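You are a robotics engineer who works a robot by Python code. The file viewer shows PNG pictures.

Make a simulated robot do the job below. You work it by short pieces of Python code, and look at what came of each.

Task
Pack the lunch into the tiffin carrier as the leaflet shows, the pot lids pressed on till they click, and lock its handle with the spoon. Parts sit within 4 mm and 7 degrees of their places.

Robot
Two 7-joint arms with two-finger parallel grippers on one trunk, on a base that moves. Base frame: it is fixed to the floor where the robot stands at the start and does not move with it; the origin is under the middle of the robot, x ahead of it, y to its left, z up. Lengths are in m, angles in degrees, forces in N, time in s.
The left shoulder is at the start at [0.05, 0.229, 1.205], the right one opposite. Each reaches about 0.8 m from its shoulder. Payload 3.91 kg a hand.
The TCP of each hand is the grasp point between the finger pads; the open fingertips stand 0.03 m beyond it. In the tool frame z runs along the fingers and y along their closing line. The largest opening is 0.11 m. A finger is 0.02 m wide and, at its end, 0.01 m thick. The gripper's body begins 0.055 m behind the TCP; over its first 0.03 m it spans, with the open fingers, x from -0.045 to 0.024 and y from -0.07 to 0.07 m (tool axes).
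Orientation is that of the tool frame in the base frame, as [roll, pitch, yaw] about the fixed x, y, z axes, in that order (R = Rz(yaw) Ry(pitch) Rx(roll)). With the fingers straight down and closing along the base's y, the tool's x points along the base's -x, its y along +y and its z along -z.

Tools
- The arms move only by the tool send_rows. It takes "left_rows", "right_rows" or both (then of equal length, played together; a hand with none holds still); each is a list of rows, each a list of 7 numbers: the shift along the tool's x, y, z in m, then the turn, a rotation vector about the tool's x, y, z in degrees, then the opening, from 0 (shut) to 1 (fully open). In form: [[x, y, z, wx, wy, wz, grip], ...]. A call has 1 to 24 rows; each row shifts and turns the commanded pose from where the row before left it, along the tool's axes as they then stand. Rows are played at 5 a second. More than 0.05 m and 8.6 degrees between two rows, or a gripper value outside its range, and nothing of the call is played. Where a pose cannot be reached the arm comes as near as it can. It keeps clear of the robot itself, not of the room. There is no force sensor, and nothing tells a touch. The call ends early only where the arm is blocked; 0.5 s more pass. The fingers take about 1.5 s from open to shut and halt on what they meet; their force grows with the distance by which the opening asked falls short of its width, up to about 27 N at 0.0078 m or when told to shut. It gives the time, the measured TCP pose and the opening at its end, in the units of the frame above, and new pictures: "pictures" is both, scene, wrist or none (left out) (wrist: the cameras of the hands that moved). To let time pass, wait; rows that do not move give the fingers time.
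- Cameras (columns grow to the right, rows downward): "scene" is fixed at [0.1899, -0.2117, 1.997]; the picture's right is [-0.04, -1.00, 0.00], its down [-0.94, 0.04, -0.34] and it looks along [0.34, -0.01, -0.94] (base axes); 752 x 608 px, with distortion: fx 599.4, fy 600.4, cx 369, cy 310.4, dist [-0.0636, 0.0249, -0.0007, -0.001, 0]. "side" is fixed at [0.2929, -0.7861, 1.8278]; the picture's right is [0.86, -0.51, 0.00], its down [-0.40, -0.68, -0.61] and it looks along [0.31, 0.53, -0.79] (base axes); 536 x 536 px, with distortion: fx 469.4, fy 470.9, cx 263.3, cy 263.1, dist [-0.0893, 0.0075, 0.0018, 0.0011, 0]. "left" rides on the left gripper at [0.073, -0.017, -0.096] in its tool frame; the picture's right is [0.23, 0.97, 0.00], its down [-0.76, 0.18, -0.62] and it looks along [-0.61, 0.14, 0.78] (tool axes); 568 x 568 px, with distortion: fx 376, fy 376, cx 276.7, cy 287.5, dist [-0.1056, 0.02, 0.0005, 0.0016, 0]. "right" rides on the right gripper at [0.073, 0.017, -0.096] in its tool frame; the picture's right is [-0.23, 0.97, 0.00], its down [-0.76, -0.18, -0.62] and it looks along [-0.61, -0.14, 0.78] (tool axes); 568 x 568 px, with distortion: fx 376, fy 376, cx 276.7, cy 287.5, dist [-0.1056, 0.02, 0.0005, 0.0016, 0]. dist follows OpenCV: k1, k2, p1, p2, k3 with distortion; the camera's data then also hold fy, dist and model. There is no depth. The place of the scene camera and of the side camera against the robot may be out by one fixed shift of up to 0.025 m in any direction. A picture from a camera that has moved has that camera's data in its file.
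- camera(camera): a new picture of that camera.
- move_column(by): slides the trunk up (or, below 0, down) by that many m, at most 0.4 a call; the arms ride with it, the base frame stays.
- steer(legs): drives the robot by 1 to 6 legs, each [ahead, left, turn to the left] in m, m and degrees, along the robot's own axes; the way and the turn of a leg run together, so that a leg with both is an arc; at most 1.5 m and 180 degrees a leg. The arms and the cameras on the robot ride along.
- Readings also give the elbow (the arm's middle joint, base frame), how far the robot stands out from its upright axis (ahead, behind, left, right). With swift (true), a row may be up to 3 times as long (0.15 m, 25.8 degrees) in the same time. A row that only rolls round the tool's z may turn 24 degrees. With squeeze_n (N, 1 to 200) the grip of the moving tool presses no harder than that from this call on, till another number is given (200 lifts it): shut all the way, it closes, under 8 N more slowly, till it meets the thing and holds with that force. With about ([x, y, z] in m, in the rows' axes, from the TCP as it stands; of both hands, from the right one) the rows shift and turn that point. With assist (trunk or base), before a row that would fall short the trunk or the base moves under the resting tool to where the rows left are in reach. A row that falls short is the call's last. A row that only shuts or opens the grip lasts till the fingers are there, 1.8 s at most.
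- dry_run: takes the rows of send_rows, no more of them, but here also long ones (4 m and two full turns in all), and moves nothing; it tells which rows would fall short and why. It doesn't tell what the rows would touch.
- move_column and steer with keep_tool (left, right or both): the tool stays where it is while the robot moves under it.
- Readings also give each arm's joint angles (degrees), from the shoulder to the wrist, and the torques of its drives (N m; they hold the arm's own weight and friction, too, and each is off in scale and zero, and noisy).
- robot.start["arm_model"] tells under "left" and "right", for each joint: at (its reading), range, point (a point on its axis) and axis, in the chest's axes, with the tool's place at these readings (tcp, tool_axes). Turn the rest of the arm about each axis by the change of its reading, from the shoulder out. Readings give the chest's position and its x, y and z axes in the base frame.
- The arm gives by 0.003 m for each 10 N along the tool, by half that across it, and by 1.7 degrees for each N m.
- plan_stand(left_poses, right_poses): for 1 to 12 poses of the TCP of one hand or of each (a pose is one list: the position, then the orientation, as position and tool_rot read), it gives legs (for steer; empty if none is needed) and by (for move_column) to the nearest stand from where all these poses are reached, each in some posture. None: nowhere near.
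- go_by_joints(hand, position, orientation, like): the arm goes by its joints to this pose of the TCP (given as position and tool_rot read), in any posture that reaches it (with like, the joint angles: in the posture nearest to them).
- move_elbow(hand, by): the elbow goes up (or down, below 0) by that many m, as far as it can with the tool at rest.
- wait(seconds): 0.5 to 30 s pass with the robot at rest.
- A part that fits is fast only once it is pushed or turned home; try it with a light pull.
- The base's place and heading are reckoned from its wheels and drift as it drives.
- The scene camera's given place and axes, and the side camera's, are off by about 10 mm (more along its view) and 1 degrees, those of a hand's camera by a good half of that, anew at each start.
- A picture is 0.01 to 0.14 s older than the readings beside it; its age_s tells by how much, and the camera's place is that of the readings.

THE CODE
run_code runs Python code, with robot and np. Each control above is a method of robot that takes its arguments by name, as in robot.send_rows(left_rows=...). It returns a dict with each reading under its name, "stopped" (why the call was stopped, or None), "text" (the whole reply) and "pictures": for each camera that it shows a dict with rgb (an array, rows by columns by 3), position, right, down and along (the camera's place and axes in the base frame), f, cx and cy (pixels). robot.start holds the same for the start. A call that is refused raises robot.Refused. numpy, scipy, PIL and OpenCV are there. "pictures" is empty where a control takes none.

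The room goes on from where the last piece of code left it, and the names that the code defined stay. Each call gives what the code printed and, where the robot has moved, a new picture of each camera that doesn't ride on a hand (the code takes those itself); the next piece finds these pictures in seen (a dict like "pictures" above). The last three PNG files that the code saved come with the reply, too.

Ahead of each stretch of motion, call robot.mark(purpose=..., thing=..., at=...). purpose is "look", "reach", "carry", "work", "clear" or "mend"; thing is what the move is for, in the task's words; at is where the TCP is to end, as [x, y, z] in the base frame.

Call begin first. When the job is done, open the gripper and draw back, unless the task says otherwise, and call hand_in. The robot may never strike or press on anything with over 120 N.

Request:
begin()

```text
The code runs in /workdir/runs/start0.
time_s: 0.0
left_position: [0.4204, 0.1522, 1.2126]
left_tool_rot: [-180.0, -0.1, -179.9]
left_opening: 0.1101
left_joint angles: [123.7, 37.9, -97.5, 99.0, -61.7, 99.1, -118.3]
left_joint torques: [11.44, 0.26, 4.94, -3.33, 0.21, -0.33, 0.19]
left_elbow: [0.265, 0.4066, 1.3441]
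right_position: [0.2951, -0.193, 1.1867]
right_tool_rot: [180.0, 0.0, 180.0]
right_opening: 0.11
right_joint angles: [96.5, 50.9, -57.9, 128.7, -61.5, 115.2, -94.5]
right_joint torques: [8.06, -0.46, 4.21, -2.21, -0.01, -0.02, -0.03]
right_elbow: [0.2573, -0.4623, 1.2417]
trunk travel left (down, up): [-0.425, 0.078]
robot x, y, heading: [-0.0013, 0.0027, 0.1]
stands out: [0.467, 0.295, 0.468, 0.528]
chest position: [0.0006, -0.0012, 1.2048]
chest axes: [[1.0, 0.0, 0.0], [0.0, 1.0, 0.0], [0.0, 0.0, 1.0]]
at 0 s; pictures: scene, side
```

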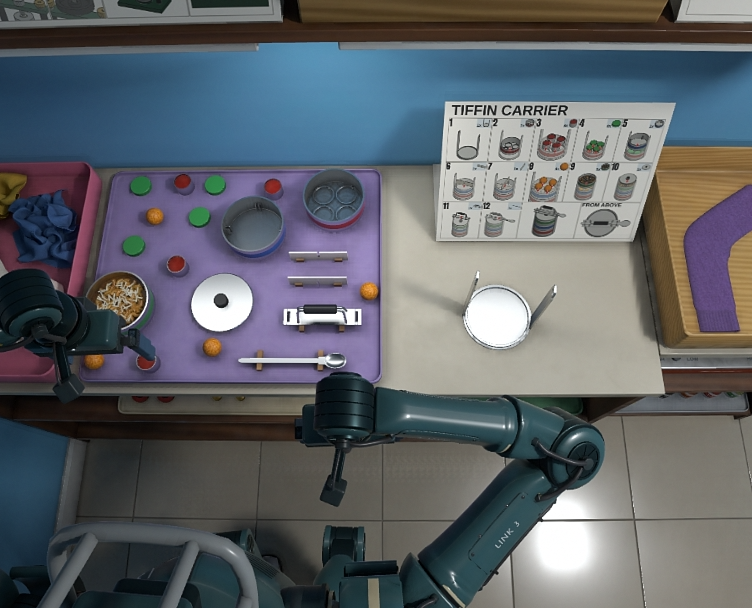

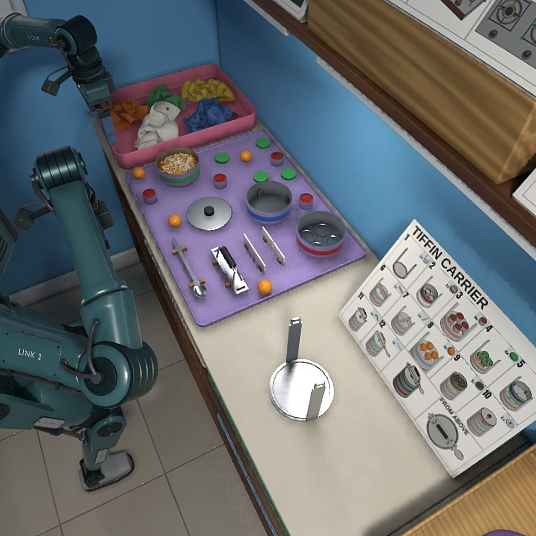

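```python
import cv2, json
from PIL import Image
print(robot.start.keys())
for k,v in robot.start.items():
    if k not in('pictures','text'): print(k, v)
for k,v in robot.start['pictures'].items():
    print(k,{a:(b if a!='rgb' else b.shape) for a,b in v.items()})
def crop(img,box,s,name):
    x0,y0,x1,y1=box
    im=cv2.resize(img[y0:y1,x0:x1],None,fx=s,fy=s,interpolation=cv2.INTER_CUBIC)
    Image.fromarray(im).save(name)
S=robot.start['pictures']['scene']['rgb']
crop(S,(430,95,680,245),6,'leaf.png')
crop(S,(75,160,390,390),4,'tray.png')
crop(robot.start['pictures']['side']['rgb'],(330,210,536,480),5,'leaf2.png')
```

```text
dict_keys(['stopped', 'text', 'time_s', 'left_position', 'left_tool_rot', 'left_opening', 'left_joint angles', 'left_joint torques', 'left_elbow', 'right_position', 'right_tool_rot', 'right_opening', 'right_joint angles', 'right_joint torques', 'right_elbow', 'trunk travel left (down, up)', 'robot x, y, heading', 'stands out', 'chest position', 'chest axes', 'pictures', 'arm_model'])
stopped None
time_s 0.0
left_position [0.4204, 0.1522, 1.2126]
left_tool_rot [-180.0, -0.1, -179.9]
left_opening 0.1101
left_joint angles [123.7, 37.9, -97.5, 99.0, -61.7, 99.1, -118.3]
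left_joint torques [11.44, 0.26, 4.94, -3.33, 0.21, -0.33, 0.19]
left_elbow [0.265, 0.4066, 1.3441]
right_position [0.2951, -0.193, 1.1867]
right_tool_rot [180.0, 0.0, 180.0]
right_opening 0.11
right_joint angles [96.5, 50.9, -57.9, 128.7, -61.5, 115.2, -94.5]
right_joint torques [8.06, -0.46, 4.21, -2.21, -0.01, -0.02, -0.03]
right_elbow [0.2573, -0.4623, 1.2417]
trunk travel left (down, up) [-0.425, 0.078]
robot x, y, heading [-0.0013, 0.0027, 0.1]
stands out [0.467, 0.295, 0.468, 0.528]
chest position [0.0006, -0.0012, 1.2048]
chest axes [[1.0, 0.0, 0.0], [0.0, 1.0, 0.0], [0.0, 0.0, 1.0]]
arm_model {'left': {'at': [123.74, 37.91, -97.52, 99.0, -61.68, 99.05, -118.28], 'range': [[-66.0, 170.0], [-23.0, 147.0], [-147.0, 147.0], [2.0, 144.0], [-164.0, 164.0], [-115.0, 115.0], [-172.0, 172.0]], 'point': [[0.05, 0.1646, 0.0], [0.05, 0.229, 0.0], [0.111, 0.2861, 0.0408], [0.265, 0.4038, 0.1404], [0.3248, 0.3301, 0.165], [0.4206, 0.1529, 0.1972], [0.4206, 0.1529, 0.1422]], 'axis': [[0.0, -1.0, 0.0], [-0.5554, 0.0, 0.8316], [-0.6561, -0.6144, -0.4382], [0.4838, 0.1032, -0.8691], [-0.4694, 0.8687, -0.1581], [0.8798, 0.4754, 0.0003], [-0.0006, 0.0006, 1.0]], 'slides': [False, False, False, False, False, False, False], 'tcp': [0.4207, 0.1528, 0.0072], 'tool_axes': [[-1.0, -0.0018, -0.0006], [-0.0018, 1.0, -0.0006], [0.0006, -0.0006, -1.0]]}, 'right': {'at': [96.47, 50.88, -57.89, 128.73, -61.47, 115.16, -94.48], 'range': [[-66.0, 170.0], [-23.0, 147.0], [-147.0, 147.0], [2.0, 144.0], [-164.0, 164.0], [-115.0, 115.0], [-172.0, 172.0]], 'point': [[0.05, -0.1646, 0.0], [0.05, -0.229, 0.0], [0.1083, -0.3012, 0.0066], [0.2562, -0.4588, 0.0341], [0.2802, -0.3776, 0.0836], [0.2945, -0.1936, 0.1703], [0.2945, -0.1935, 0.1153]], 'axis': [[0.0, -1.0, 0.0], [0.1127, 0.0, -0.9936], [0.6269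, -0.7759, 0.0711], [-0.5052, -0.3354, 0.7952], [0.0705, 0.9023, 0.4253], [-0.997, 0.0778, 0.0001], [0.0, 0.0001, -1.0]], 'slides': [False, False, False, False, False, False, False], 'tcp': [0.2945, -0.1935, -0.0197], 'tool_axes': [[-1.0, -0.0002, 0.0], [-0.0002, 1.0, 0.0001], [0.0, 0.0001, -1.0]]}}
scene {'position': array([ 0.1899, -0.2117,  1.997 ]), 'right': array([-0.0374, -0.9993,  0.    ]), 'down': array([-0.9396,  0.0351, -0.3404]), 'along': array([ 0.3402, -0.0127, -0.9403]), 'f': 599.4, 'cx': 369.0, 'cy': 310.4, 'fy': 600.4, 'dist': array([-0.0636,  0.0249, -0.0007, -0.001 ,  0.    ]), 'model': 'radial', 'age_s': 0.033, 'rgb': (608, 752, 3)}
right {'position': array([ 0.2219, -0.1769,  1.2801]), 'right': array([2.274e-01, 9.738e-01, 4.000e-04]), 'down': array([ 0.7622, -0.1782,  0.6224]), 'along': array([ 0.6061, -0.1412, -0.7828]), 'f': 376.0, 'cx': 276.7, 'cy': 287.5, 'fy': 376.0, 'dist': array([-0.1056,  0.02  ,  0.0005,  0.0016,  0.    ]), 'model': 'radial', 'age_s': 0.029, 'rgb': (568, 568, 3)}
left {'position': array([0.3484, 0.1352, 1.3076]), 'right': array([-0.2303,  0.9731, -0.0025]), 'down': array([0.7593, 0.1813, 0.625 ]), 'along': array([ 0.6086,  0.142 , -0.7807]), 'f': 376.0, 'cx': 276.7, 'cy': 287.5, 'fy': 376.0, 'dist': array([-0.1056,  0.02  ,  0.0005,  0.0016,  0.    ]), 'model': 'radial', 'age_s': 0.047, 'rgb': (568, 568, 3)}
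side {'position': array([ 0.2929, -0.7861,  1.8278]), 'right': array([ 0.8622, -0.5066,  0.    ]), 'down': array([-0.4001, -0.6809, -0.6134]), 'along': array([ 0.3108,  0.5289, -0.7897]), 'f': 469.4, 'cx': 263.3, 'cy': 263.1, 'fy': 470.9, 'dist': array([-0.0893,  0.0075,  0.0018,  0.0011,  0.    ]), 'model': 'radial', 'age_s': 0.04, 'rgb': (536, 536, 3)}
at 0 s; pictures: leaf.png, tray.png, leaf2.png
```

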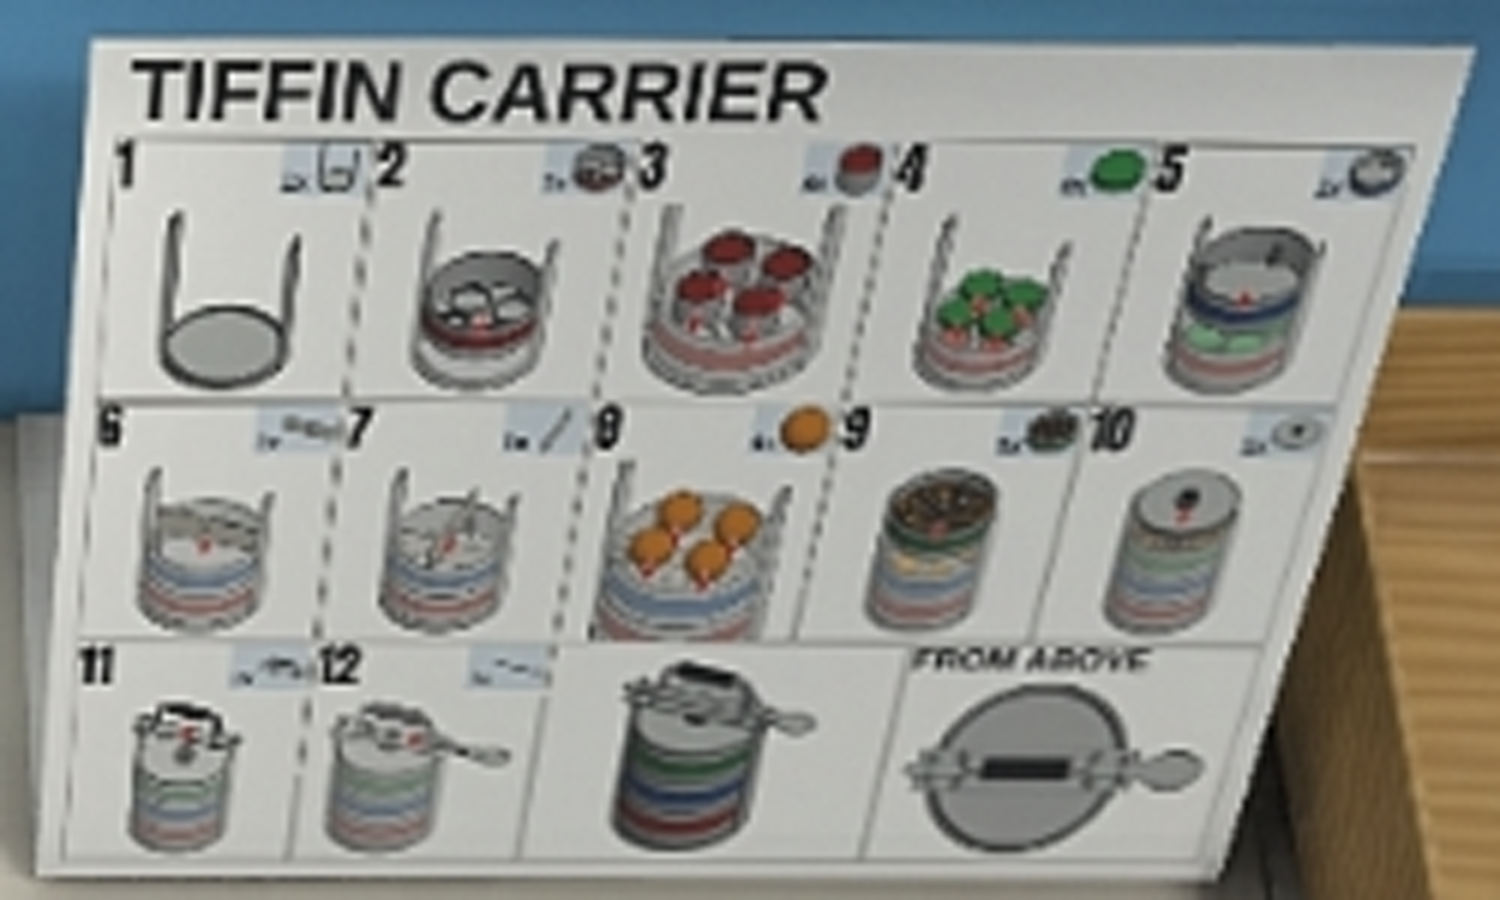

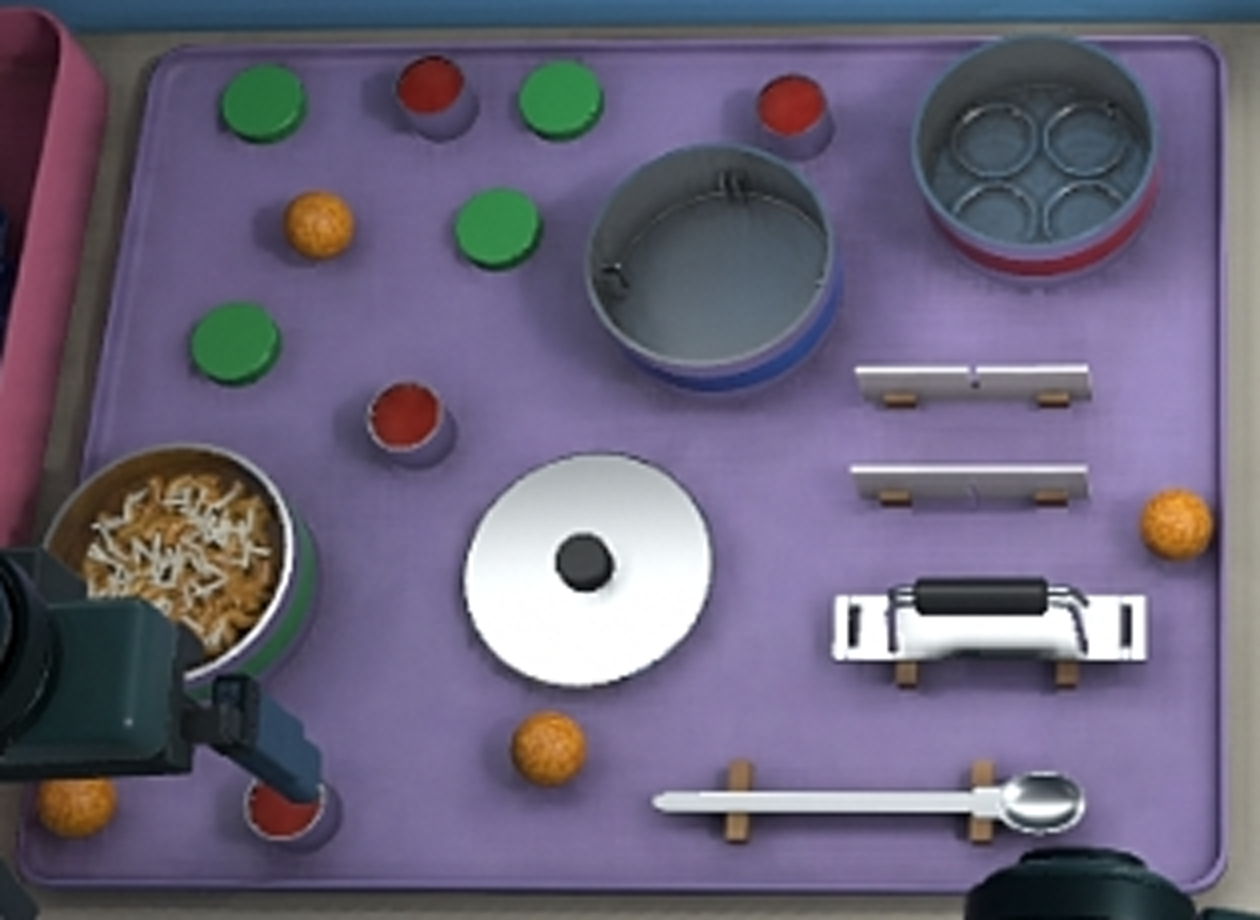

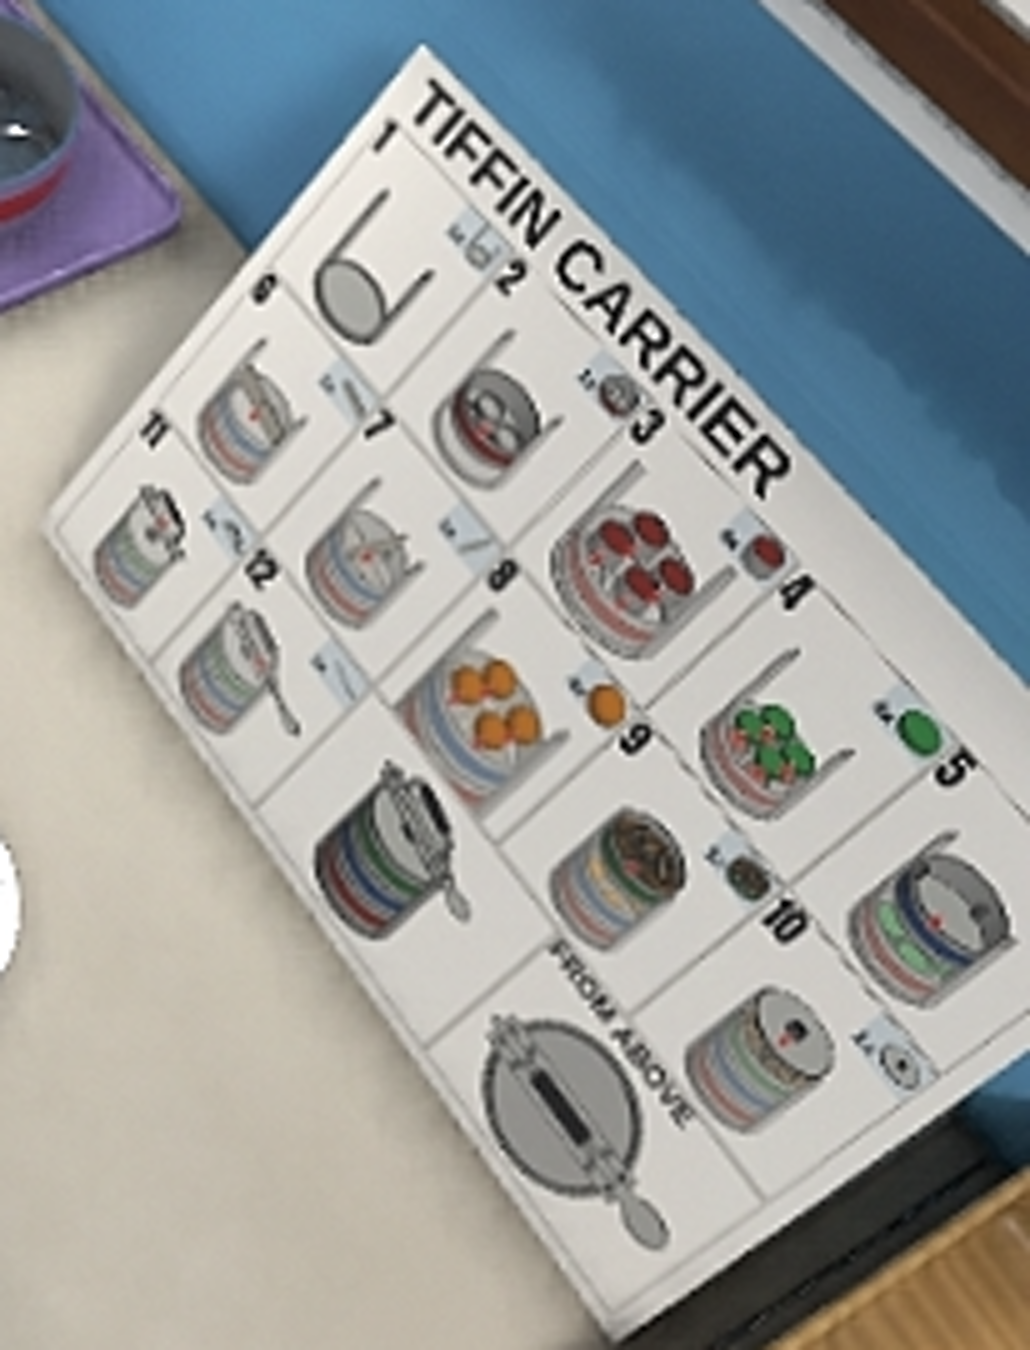

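```python
for c in ('left','right'):
    p=robot.start['pictures'][c]['rgb']
    crop(p,(0,0,568,568),2,c+'.png')
r=robot.camera(camera='scene')
print(r.keys(), r['text'])
crop(robot.start['pictures']['side']['rgb'],(110,120,380,440),4,'side2.png')
```

```text
dict_keys(['stopped', 'text', 'taken', 'pictures']) taken
at 0 s; pictures: left.png, right.png, side2.png
```

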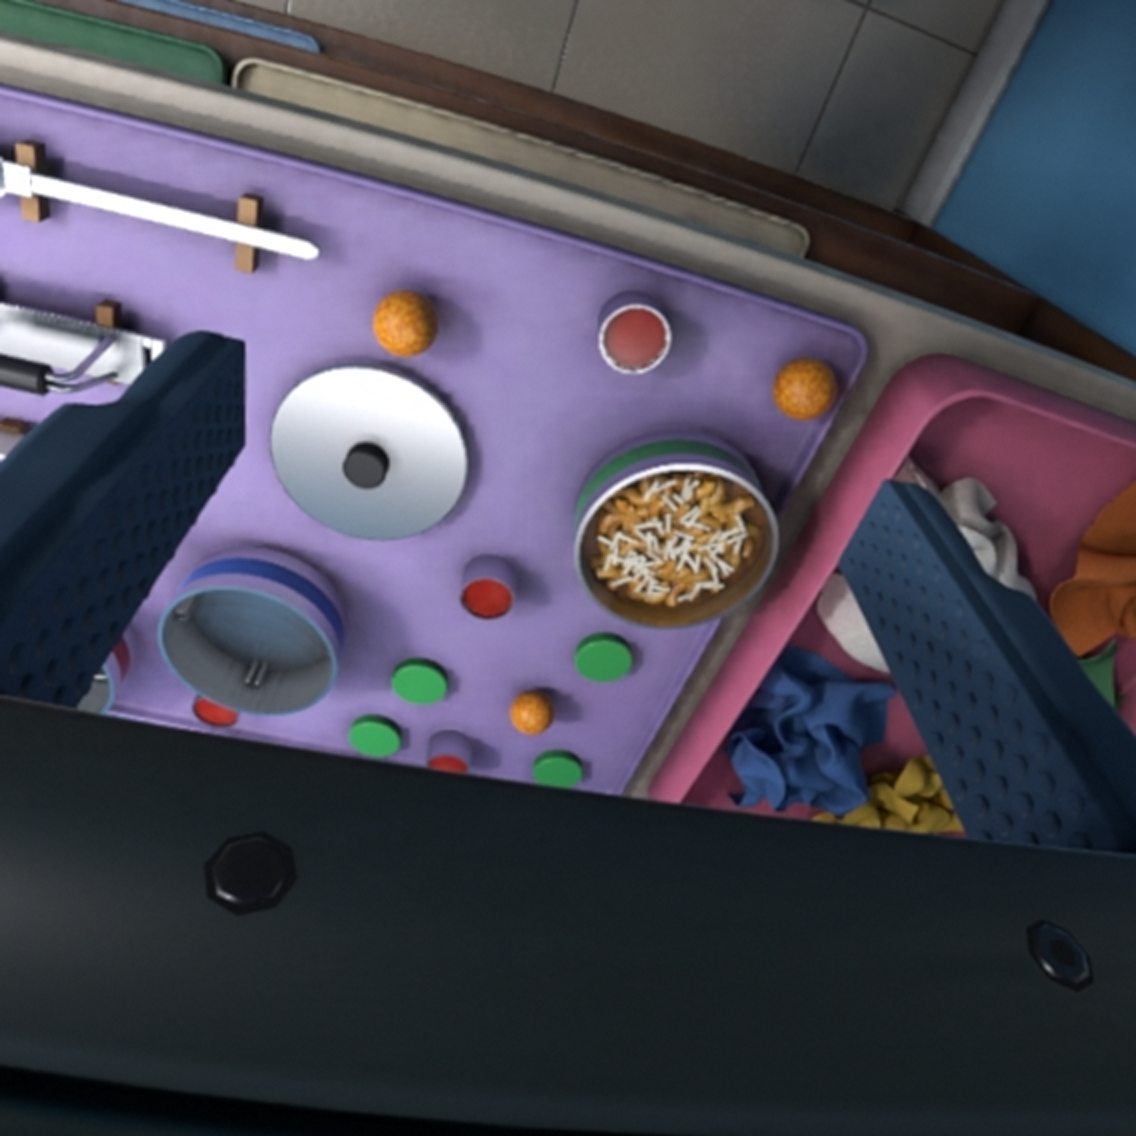

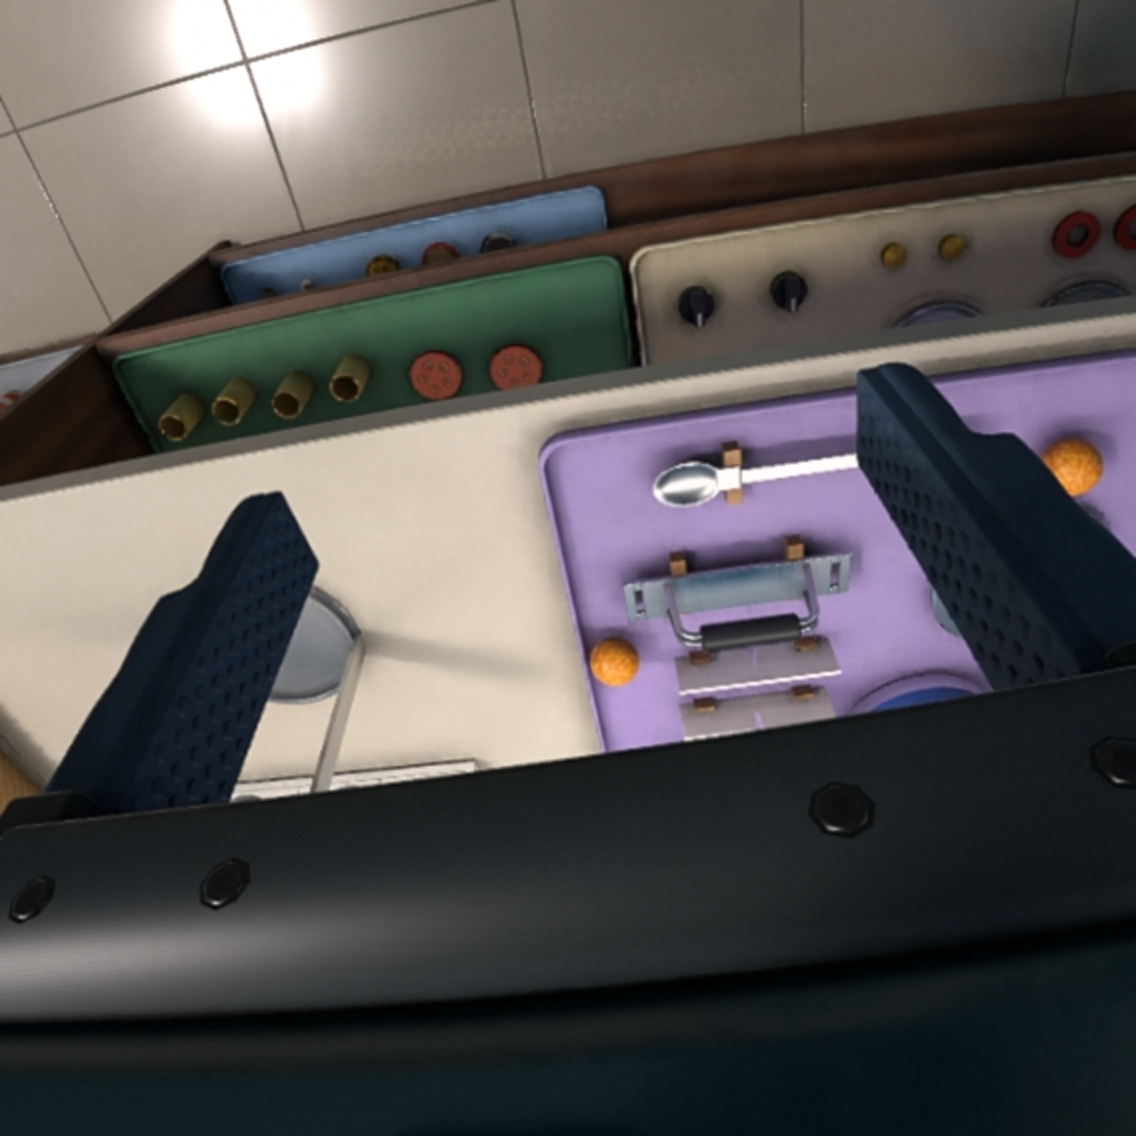

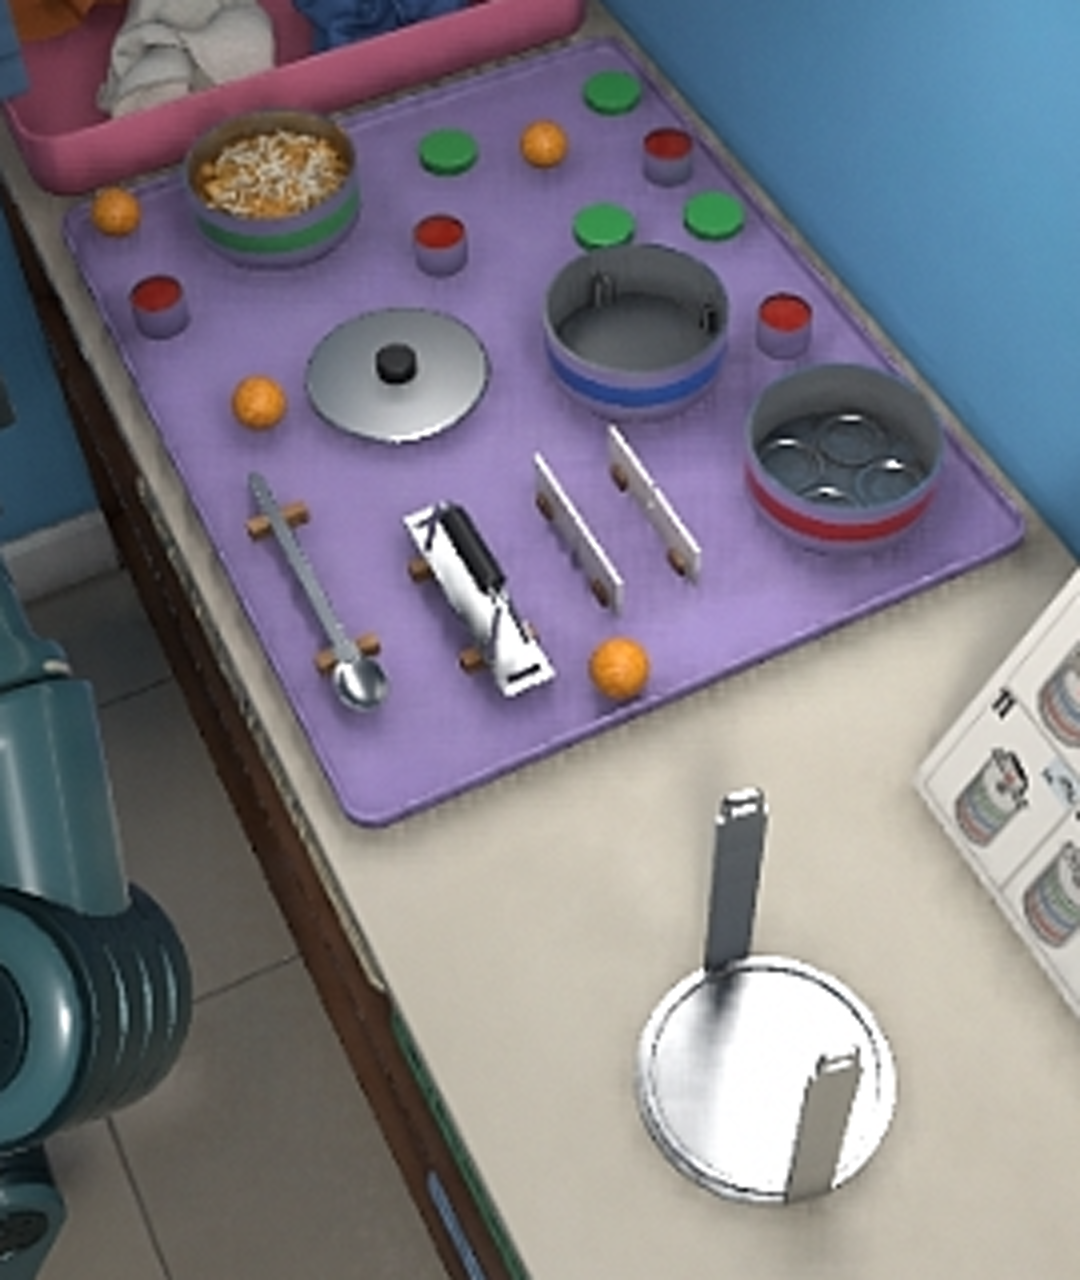

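```python
from scipy.spatial.transform import Rotation as Rot
from scipy.optimize import least_squares
from scipy import ndimage as ndi
P0=robot.start['pictures']
def camR(c):
    R=np.array([c['right'],c['down'],c['along']],float).T
    u,_,vt=np.linalg.svd(R); return u@vt
def Kof(c): return np.array([[c['f'],0,c['cx']],[0,c['fy'],c['cy']],[0,0,1.]])
def proj(c,P):
    P=np.atleast_2d(np.asarray(P,float)); R=c['R'] if 'R' in c else camR(c)
    q=(P-c['position'])@R
    x=q[:,0]/q[:,2]; y=q[:,1]/q[:,2]; k1,k2,p1,p2,k3=c['dist']; r2=x*x+y*y
    d=1+k1*r2+k2*r2*r2+k3*r2**3
    xd=x*d+2*p1*x*y+p2*(r2+2*x*x); yd=y*d+p1*(r2+2*y*y)+2*p2*x*y
    return np.stack([c['f']*xd+c['cx'],c['fy']*yd+c['cy']],1)
def ray(c,px):
    px=np.atleast_2d(np.asarray(px,float)); R=c['R'] if 'R' in c else camR(c)
    u=cv2.undistortPointsIter(px.reshape(-1,1,2),Kof(c),np.array(c['dist'],float),None,None,(3,50,1e-10)).reshape(-1,2)
    d=np.c_[u,np.ones(len(u))]@R.T
    return d/np.linalg.norm(d,axis=1,keepdims=True)
def onz(c,px,z):
    d=ray(c,px); t=(z-c['position'][2])/d[:,2]
    return c['position']+d*t[:,None]
def tri(obs):
    A=np.zeros((3,3));b=np.zeros(3)
    for c,px in obs:
        d=ray(c,px)[0];M=np.eye(3)-np.outer(d,d);A+=M;b+=M@c['position']
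    P=np.linalg.solve(A,b)
    return P,[np.round(proj(c,P)[0]-px,1) for c,px in obs]
def blobs(img,kind,minA=30):
    hsv=cv2.cvtColor(img,cv2.COLOR_RGB2HSV).astype(int);h,s,v=hsv[...,0],hsv[...,1],hsv[...,2]
    if kind=='green': m=(h>55)&(h<80)&(s>110)&(v>70)
    if kind=='orange': m=(h>7)&(h<24)&(s>130)&(v>60)
    if kind=='red': m=((h<7)|(h>172))&(s>120)&(v>60)
    m=ndi.binary_fill_holes(m)
    l,n=ndi.label(m);out=[]
    for i in range(1,n+1):
        yy,xx=np.nonzero(l==i)
        if len(xx)>=minA: out.append((round(xx.mean(),2),round(yy.mean(),2),len(xx),int(np.ptp(xx))+1,int(np.ptp(yy))+1))
    return out
for n in P0:
    for k in('green','orange','red'):
        print(n,k,[tuple(float(x) for x in b) for b in blobs(P0[n]['rgb'],k) if b[2]<1500 and 0.5<b[3]/b[4]<2.2 and b[2]>0.6*b[3]*b[4]])
```

```text
scene green [(214.73, 184.62, 292.0, 20.0, 18.0), (140.53, 185.3, 283.0, 21.0, 17.0), (198.85, 216.45, 294.0, 21.0, 18.0), (133.57, 245.23, 313.0, 22.0, 19.0)]
scene orange [(563.89, 166.21, 38.0, 7.0, 7.0), (10.75, 185.32, 630.0, 27.0, 32.0), (154.11, 215.87, 210.0, 17.0, 17.0), (368.88, 290.91, 233.0, 18.0, 17.0), (691.43, 326.3, 47.0, 12.0, 6.0), (211.72, 346.87, 243.0, 18.0, 17.0), (93.79, 360.81, 226.0, 19.0, 15.0)]
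scene red [(181.99, 181.12, 159.0, 15.0, 13.0), (272.33, 186.12, 172.0, 16.0, 14.0), (175.82, 263.47, 188.0, 16.0, 15.0), (144.46, 362.93, 127.0, 16.0, 12.0)]
right green []
right orange [(395.74, 76.31, 132.0, 21.0, 10.0), (475.54, 122.37, 67.0, 11.0, 10.0), (446.78, 127.21, 91.0, 11.0, 11.0), (536.28, 232.52, 569.0, 30.0, 28.0), (306.53, 330.6, 412.0, 24.0, 22.0)]
right red [(257.19, 182.97, 403.0, 25.0, 21.0), (217.45, 187.3, 449.0, 25.0, 24.0)]
left green [(301.04, 328.72, 480.0, 28.0, 23.0), (209.22, 340.75, 427.0, 28.0, 20.0), (186.77, 367.99, 358.0, 25.0, 20.0), (278.03, 384.85, 329.0, 24.0, 18.0)]
left orange [(201.67, 161.53, 726.0, 30.0, 32.0), (401.64, 194.18, 694.0, 30.0, 29.0), (265.52, 355.94, 322.0, 20.0, 21.0)]
left red [(319.51, 164.16, 355.0, 25.0, 20.0), (243.31, 298.66, 346.0, 24.0, 19.0), (106.78, 356.31, 171.0, 20.0, 13.0)]
side green [(262.74, 142.68, 99.0, 13.0, 10.0), (221.54, 157.47, 101.0, 12.0, 10.0), (287.95, 173.68, 126.0, 14.0, 12.0), (260.56, 176.34, 114.0, 14.0, 10.0), (513.87, 356.42, 38.0, 7.0, 8.0)]
side orange [(245.38, 155.73, 94.0, 11.0, 11.0), (138.41, 172.52, 111.0, 12.0, 12.0), (176.34, 170.84, 50.0, 13.0, 6.0), (174.26, 220.35, 122.0, 13.0, 12.0), (264.4, 286.58, 154.0, 14.0, 14.0), (426.24, 346.16, 68.0, 12.0, 9.0), (450.9, 350.62, 42.0, 7.0, 8.0), (430.97, 355.26, 73.0, 13.0, 8.0)]
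side red [(276.53, 155.68, 59.0, 10.0, 7.0), (219.32, 177.7, 73.0, 12.0, 8.0), (148.7, 193.29, 76.0, 12.0, 8.0), (305.67, 198.06, 82.0, 12.0, 9.0)]
at 0 s; pictures: none, as the robot has not moved
```

```python
F={
'G1':dict(scene=(140.5,185.3),side=(262.7,142.7),left=(278.3,384.9)),
'G2':dict(scene=(214.7,184.6),side=(288,173.7),left=(186.8,368)),
'G3':dict(scene=(198.9,216.5),side=(260.6,176.8),left=(209.2,340.8)),
'G4':dict(scene=(133.6,245.2),side=(221.5,157.5),left=(301,328.7)),
'O1':dict(scene=(154.3,215.9),side=(245.4,155.7),left=(265.5,355.9)),
'O2':dict(scene=(211.7,346.9),side=(174.3,220.4),left=(202.2,161.5),right=(536,233)),
'O3':dict(scene=(368.7,290.9),side=(264.4,286.6),right=(306.7,330.8)),
'O4':dict(scene=(93.8,360.2),side=(138.4,172.5),left=(402.2,194.4)),
'R1':dict(scene=(182,181.1),side=(276.5,155.7)),
'R2':dict(scene=(272.3,186.1),side=(305.7,198.1)),
'R3':dict(scene=(175.8,263.5),side=(219.3,177.7),left=(243.3,298.7)),
'R4':dict(side=(148.7,193.3),left=(317.3,168.7)),
'knob':dict(scene=(220.5,299.8),side=(208.5,209.6),left=(182.5,233.2)),
'spoontip':dict(scene=(238,360),side=(173.2,238),left=(159,126)),
'spoonbowl':dict(scene=(335.2,360.2),side=(199.7,290.2),right=(343,241.5)),
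'slotL':dict(scene=(288.1,316),right=(417.5,287)),
'slotR':dict(scene=(356,316),side=(240.3,288),right=(319.5,299.5)),
}
for k,v in F.items():
    P,res=tri([(P0[c],np.array(p)) for c,p in v.items()])
    print(k,P.round(4),dict(zip(v.keys(),[tuple(map(float,r)) for r in res])))
```

```text
G1 [0.9047 0.2641 0.8814] {'scene': (-3.2, -2.1), 'side': (-0.8, 1.6), 'left': (-2.4, -0.2)}
G2 [0.8962 0.0978 0.8826] {'scene': (-1.5, -1.3), 'side': (-0.5, 1.3), 'left': (-1.0, 0.4)}
G3 [0.8196 0.1284 0.8808] {'scene': (-1.9, -0.8), 'side': (-0.4, 1.4), 'left': (-1.3, 0.9)}
G4 [0.7585 0.2659 0.8802] {'scene': (-3.9, -0.9), 'side': (-0.5, 1.9), 'left': (-3.2, 1.2)}
O1 [0.8196 0.2222 0.8932] {'scene': (-3.3, -1.4), 'side': (-0.5, 1.7), 'left': (-2.5, 0.5)}
O2 [0.5211 0.0858 0.8892] {'scene': (-3.4, 3.2), 'side': (-0.9, 2.5), 'left': (-1.0, 4.7), 'right': (-1.8, 5.3)}
O3 [ 0.629  -0.2237  0.8831] {'scene': (-1.9, 2.5), 'side': (0.9, 2.0), 'right': (1.1, 4.3)}
O4 [0.5033 0.3127 0.9006] {'scene': (-5.3, 1.0), 'side': (-1.4, 1.7), 'left': (-8.5, 4.6)}
R1 [0.8891 0.156  0.9143] {'scene': (-0.1, -1.9), 'side': (-1.0, 0.9)}
R2 [ 0.8698 -0.0342  0.9088] {'scene': (-0.0, -1.0), 'side': (-0.5, 0.5)}
R3 [0.7018 0.165  0.9006] {'scene': (-3.2, -0.1), 'side': (-0.3, 2.0), 'left': (-2.5, 2.4)}
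R4 [0.4969 0.2156 0.8995] {'side': (-1.7, 1.5), 'left': (-0.7, 5.8)}
knob [0.6199 0.0708 0.8941] {'scene': (-2.6, 1.1), 'side': (-0.3, 2.1), 'left': (-2.3, 4.6)}
spoontip [0.4948 0.032  0.8886] {'scene': (-2.3, 2.4), 'side': (-0.7, 1.8), 'left': (-3.0, 7.7)}
spoonbowl [ 0.487  -0.1531  0.8834] {'scene': (-2.6, 3.5), 'side': (0.6, 2.0), 'right': (0.4, 6.7)}
slotL [ 0.5939 -0.0592  0.86  ] {'scene': (-2.4, 0.8), 'right': (-3.3, 1.3)}
slotR [ 0.577  -0.1959  0.8795] {'scene': (-2.3, 3.2), 'side': (0.9, 2.2), 'right': (1.1, 5.5)}
at 0 s; pictures: none, as the robot has not moved
```

```python
def pose_of(r,h):
    return np.array(r[h+'_position'],float), Rot.from_euler('xyz',r[h+'_tool_rot'],degrees=True).as_matrix()
def overlay(c,pts,box,s,name,lines=None,col=(255,255,0),img=None):
    x0,y0,x1,y1=box
    im=cv2.resize((c['rgb'] if img is None else img)[y0:y1,x0:x1],None,fx=s,fy=s,interpolation=cv2.INTER_CUBIC).copy()
    def tf(P): return (proj(c,P)-[x0,y0]+0.5)*s-0.5
    if pts is not None and len(pts):
        for u in tf(pts):
            if np.all(np.abs(u)<1e4): cv2.drawMarker(im,(int(round(u[0])),int(round(u[1]))),col,cv2.MARKER_CROSS,9,1)
    for L in (lines or []):
        u=tf(L)
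        if np.all(np.abs(u)<1e4): cv2.polylines(im,[np.round(u*16).astype(np.int32)],False,col,1,cv2.LINE_AA,4)
    if name: Image.fromarray(im).save(name)
    return im
def fingerlines(p,R,op):
    L=[]
    for s in(1,-1):
        q=np.array([[.01,s*op/2,-.04],[.01,s*op/2,.03],[-.01,s*op/2,.03],[-.01,s*op/2,-.04]]);L.append(p+q@R.T)
        q=np.array([[.01,s*op/2,.03],[.01,s*(op/2+.01),.03],[-.01,s*(op/2+.01),.03],[-.01,s*op/2,.03]]);L.append(p+q@R.T)
    return L
def gam(img,g=0.55): return (255*(img/255.)**g).astype(np.uint8)
ims=[]
for h in('left','right'):
    p,R=pose_of(robot.start,h)
    ims.append(overlay(P0[h],None,(0,140,568,440),3,None,fingerlines(p,R,.11),img=gam(P0[h]['rgb'])))
    print(h,(P0[h]['position']-p)@R, R.T@camR(P0[h]))
Image.fromarray(np.vstack(ims)).save('a.png')
p,R=pose_of(robot.start,'left')
a=overlay(P0['scene'],None,(60,290,190,410),6,None,fingerlines(p,R,.11),img=gam(P0['scene']['rgb'],.7))
b=overlay(P0['side'],None,(50,40,180,160),6,None,fingerlines(p,R,.11),img=gam(P0['side']['rgb'],.7))
Image.fromarray(np.hstack([a,b])).save('b.png')
crop(gam(P0['scene']['rgb'],.6),(0,380,752,608),2,'c.png')
```

```text
left [ 0.07219526 -0.01687431 -0.09487414] [[ 0.22858911 -0.75853604 -0.61022134]
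 [ 0.97351865  0.17998058  0.14095542]
 [ 0.00290823 -0.62628273  0.77959059]]
right [ 0.0732  0.0161 -0.0934] [[-2.27380185e-01 -7.62187796e-01 -6.06108913e-01]
 [ 9.73805986e-01 -1.78218732e-01 -1.41209014e-01]
 [-3.92174794e-04 -6.22340619e-01  7.82746447e-01]]
at 0 s; pictures: a.png, b.png, c.png
```

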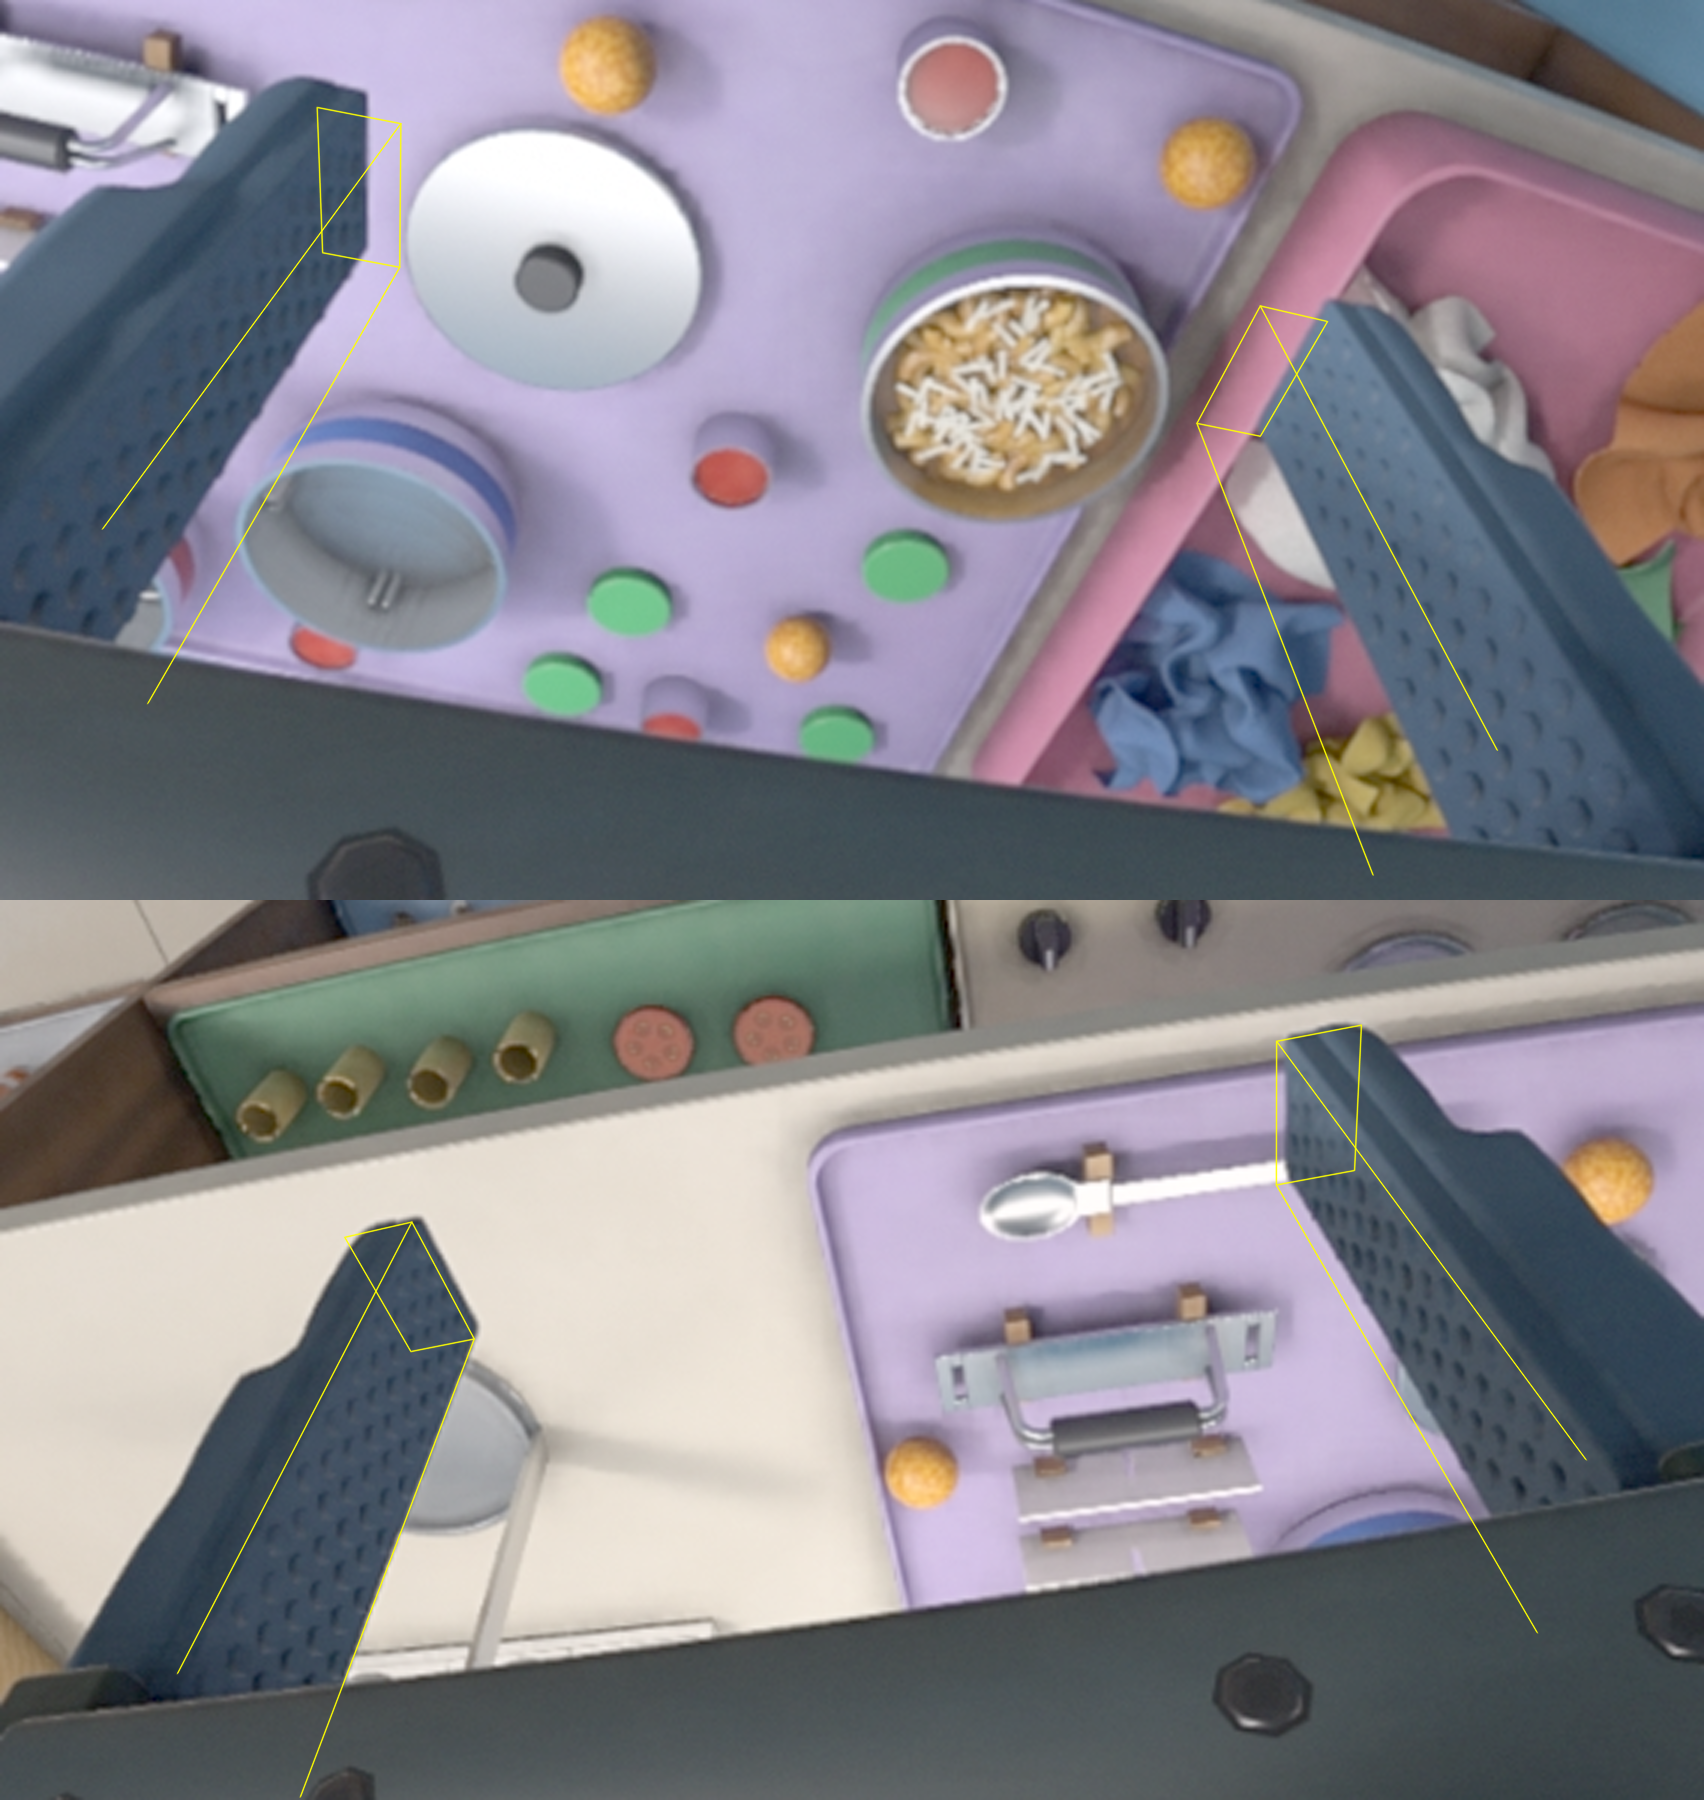

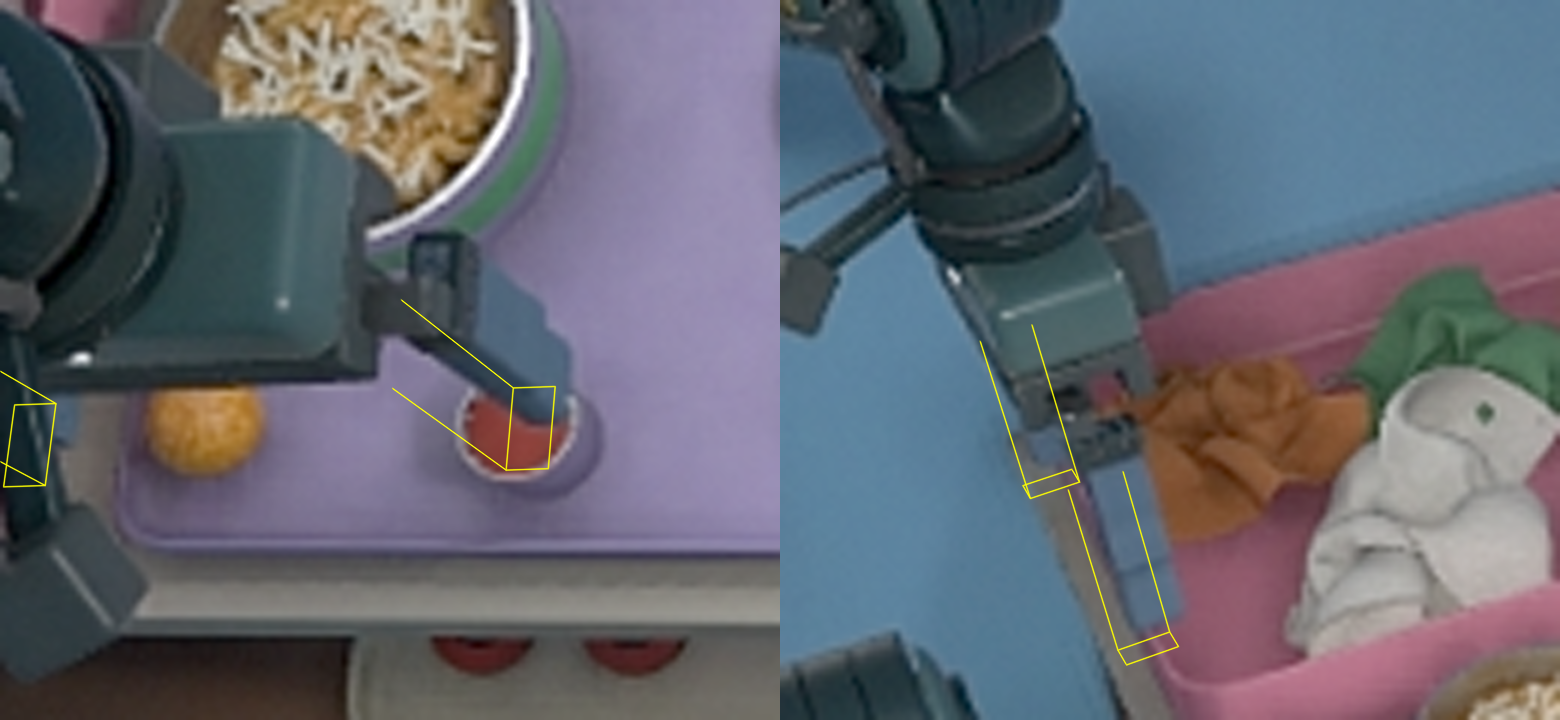

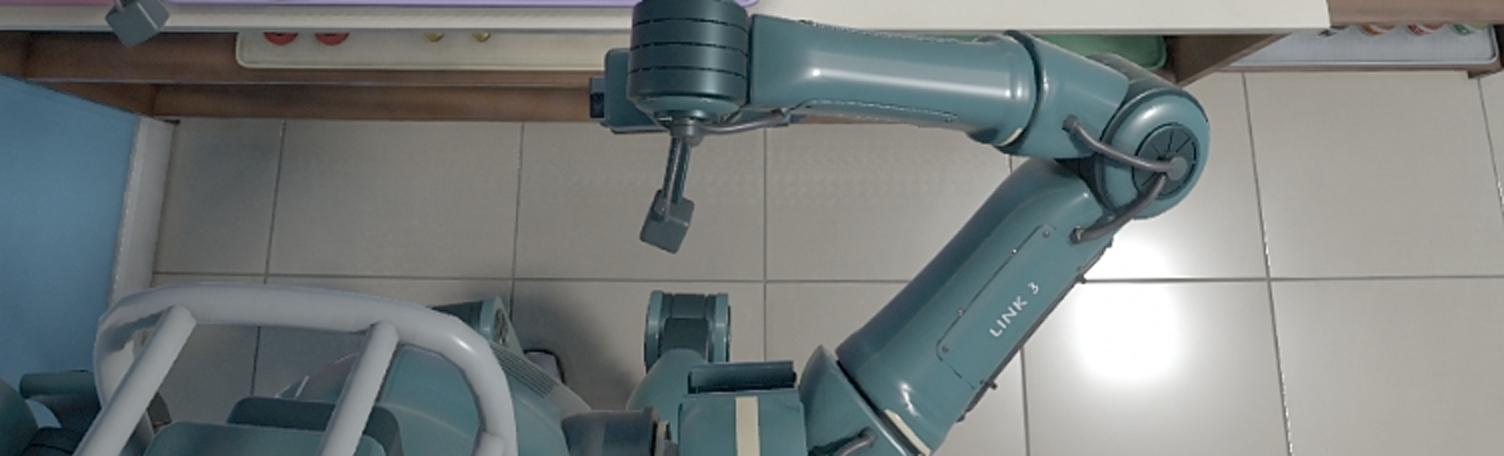

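```python
def zoom(img,cen,half,s,g=1.0,grid=5):
    x0=int(round(cen[0]))-half; y0=int(round(cen[1]))-half
    pad=cv2.copyMakeBorder(img,200,200,200,200,cv2.BORDER_CONSTANT)
    im=pad[y0+200:y0+200+2*half,x0+200:x0+200+2*half]
    if g!=1: im=gam(im,g)
    im=cv2.resize(im,None,fx=s,fy=s,interpolation=cv2.INTER_CUBIC).copy()
    for x in range(x0,x0+2*half):
        if x%grid==0:
            u=int((x-x0+.5)*s); cv2.line(im,(u,0),(u,8),(255,255,0),1)
            if x%(2*grid)==0: cv2.putText(im,str(x),(u-12,20),0,.4,(255,255,0),1)
    for y in range(y0,y0+2*half):
        if y%grid==0:
            u=int((y-y0+.5)*s); cv2.line(im,(0,u),(8,u),(255,255,0),1)
            if y%(2*grid)==0: cv2.putText(im,str(y),(10,u+4),0,.4,(255,255,0),1)
    return im,(x0,y0,s)
def zooms(items,name,cols=2):
    ims=[];inf=[]
    for it in items:
        im,i=zoom(*it);ims.append(im);inf.append(i)
    H=max(i.shape[0] for i in ims);W=max(i.shape[1] for i in ims)
    rows=(len(ims)+cols-1)//cols
    out=np.zeros((rows*H,cols*W,3),np.uint8)
    for k,im in enumerate(ims): out[k//cols*H:k//cols*H+im.shape[0],k%cols*W:k%cols*W+im.shape[1]]=im
    Image.fromarray(out).save(name)
    def conv(X,Y):
        k=int(Y//H)*cols+int(X//W);x0,y0,s=inf[k]
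        return (round(x0+(X%W+.5)/s-.5,2),round(y0+(Y%H+.5)/s-.5,2))
    return conv
L0=P0['left']['rgb'];R0=P0['right']['rgb']
cv_f=zooms([(L0,(110,195),40,8,.55),(L0,(440,265),40,8,.55),(R0,(140,270),40,8,.55),(R0,(440,208),40,8,.55)],'a.png')
cv_s=zooms([(P0['scene']['rgb'],(510,310),55,7,1),(P0['side']['rgb'],(302,368),55,7,1),(P0['scene']['rgb'],(322,305),55,7,1),(P0['side']['rgb'],(238,265),55,7,1)],'b.png')
cv_t=zooms([(P0['scene']['rgb'],(333,200),40,9,.8),(P0['side']['rgb'],(321,235),40,9,.8),(P0['scene']['rgb'],(254,228),40,9,.8),(P0['side']['rgb'],(269,203),40,9,.8)],'c.png')
```

```text
at 0 s; pictures: a.png, b.png, c.png
```

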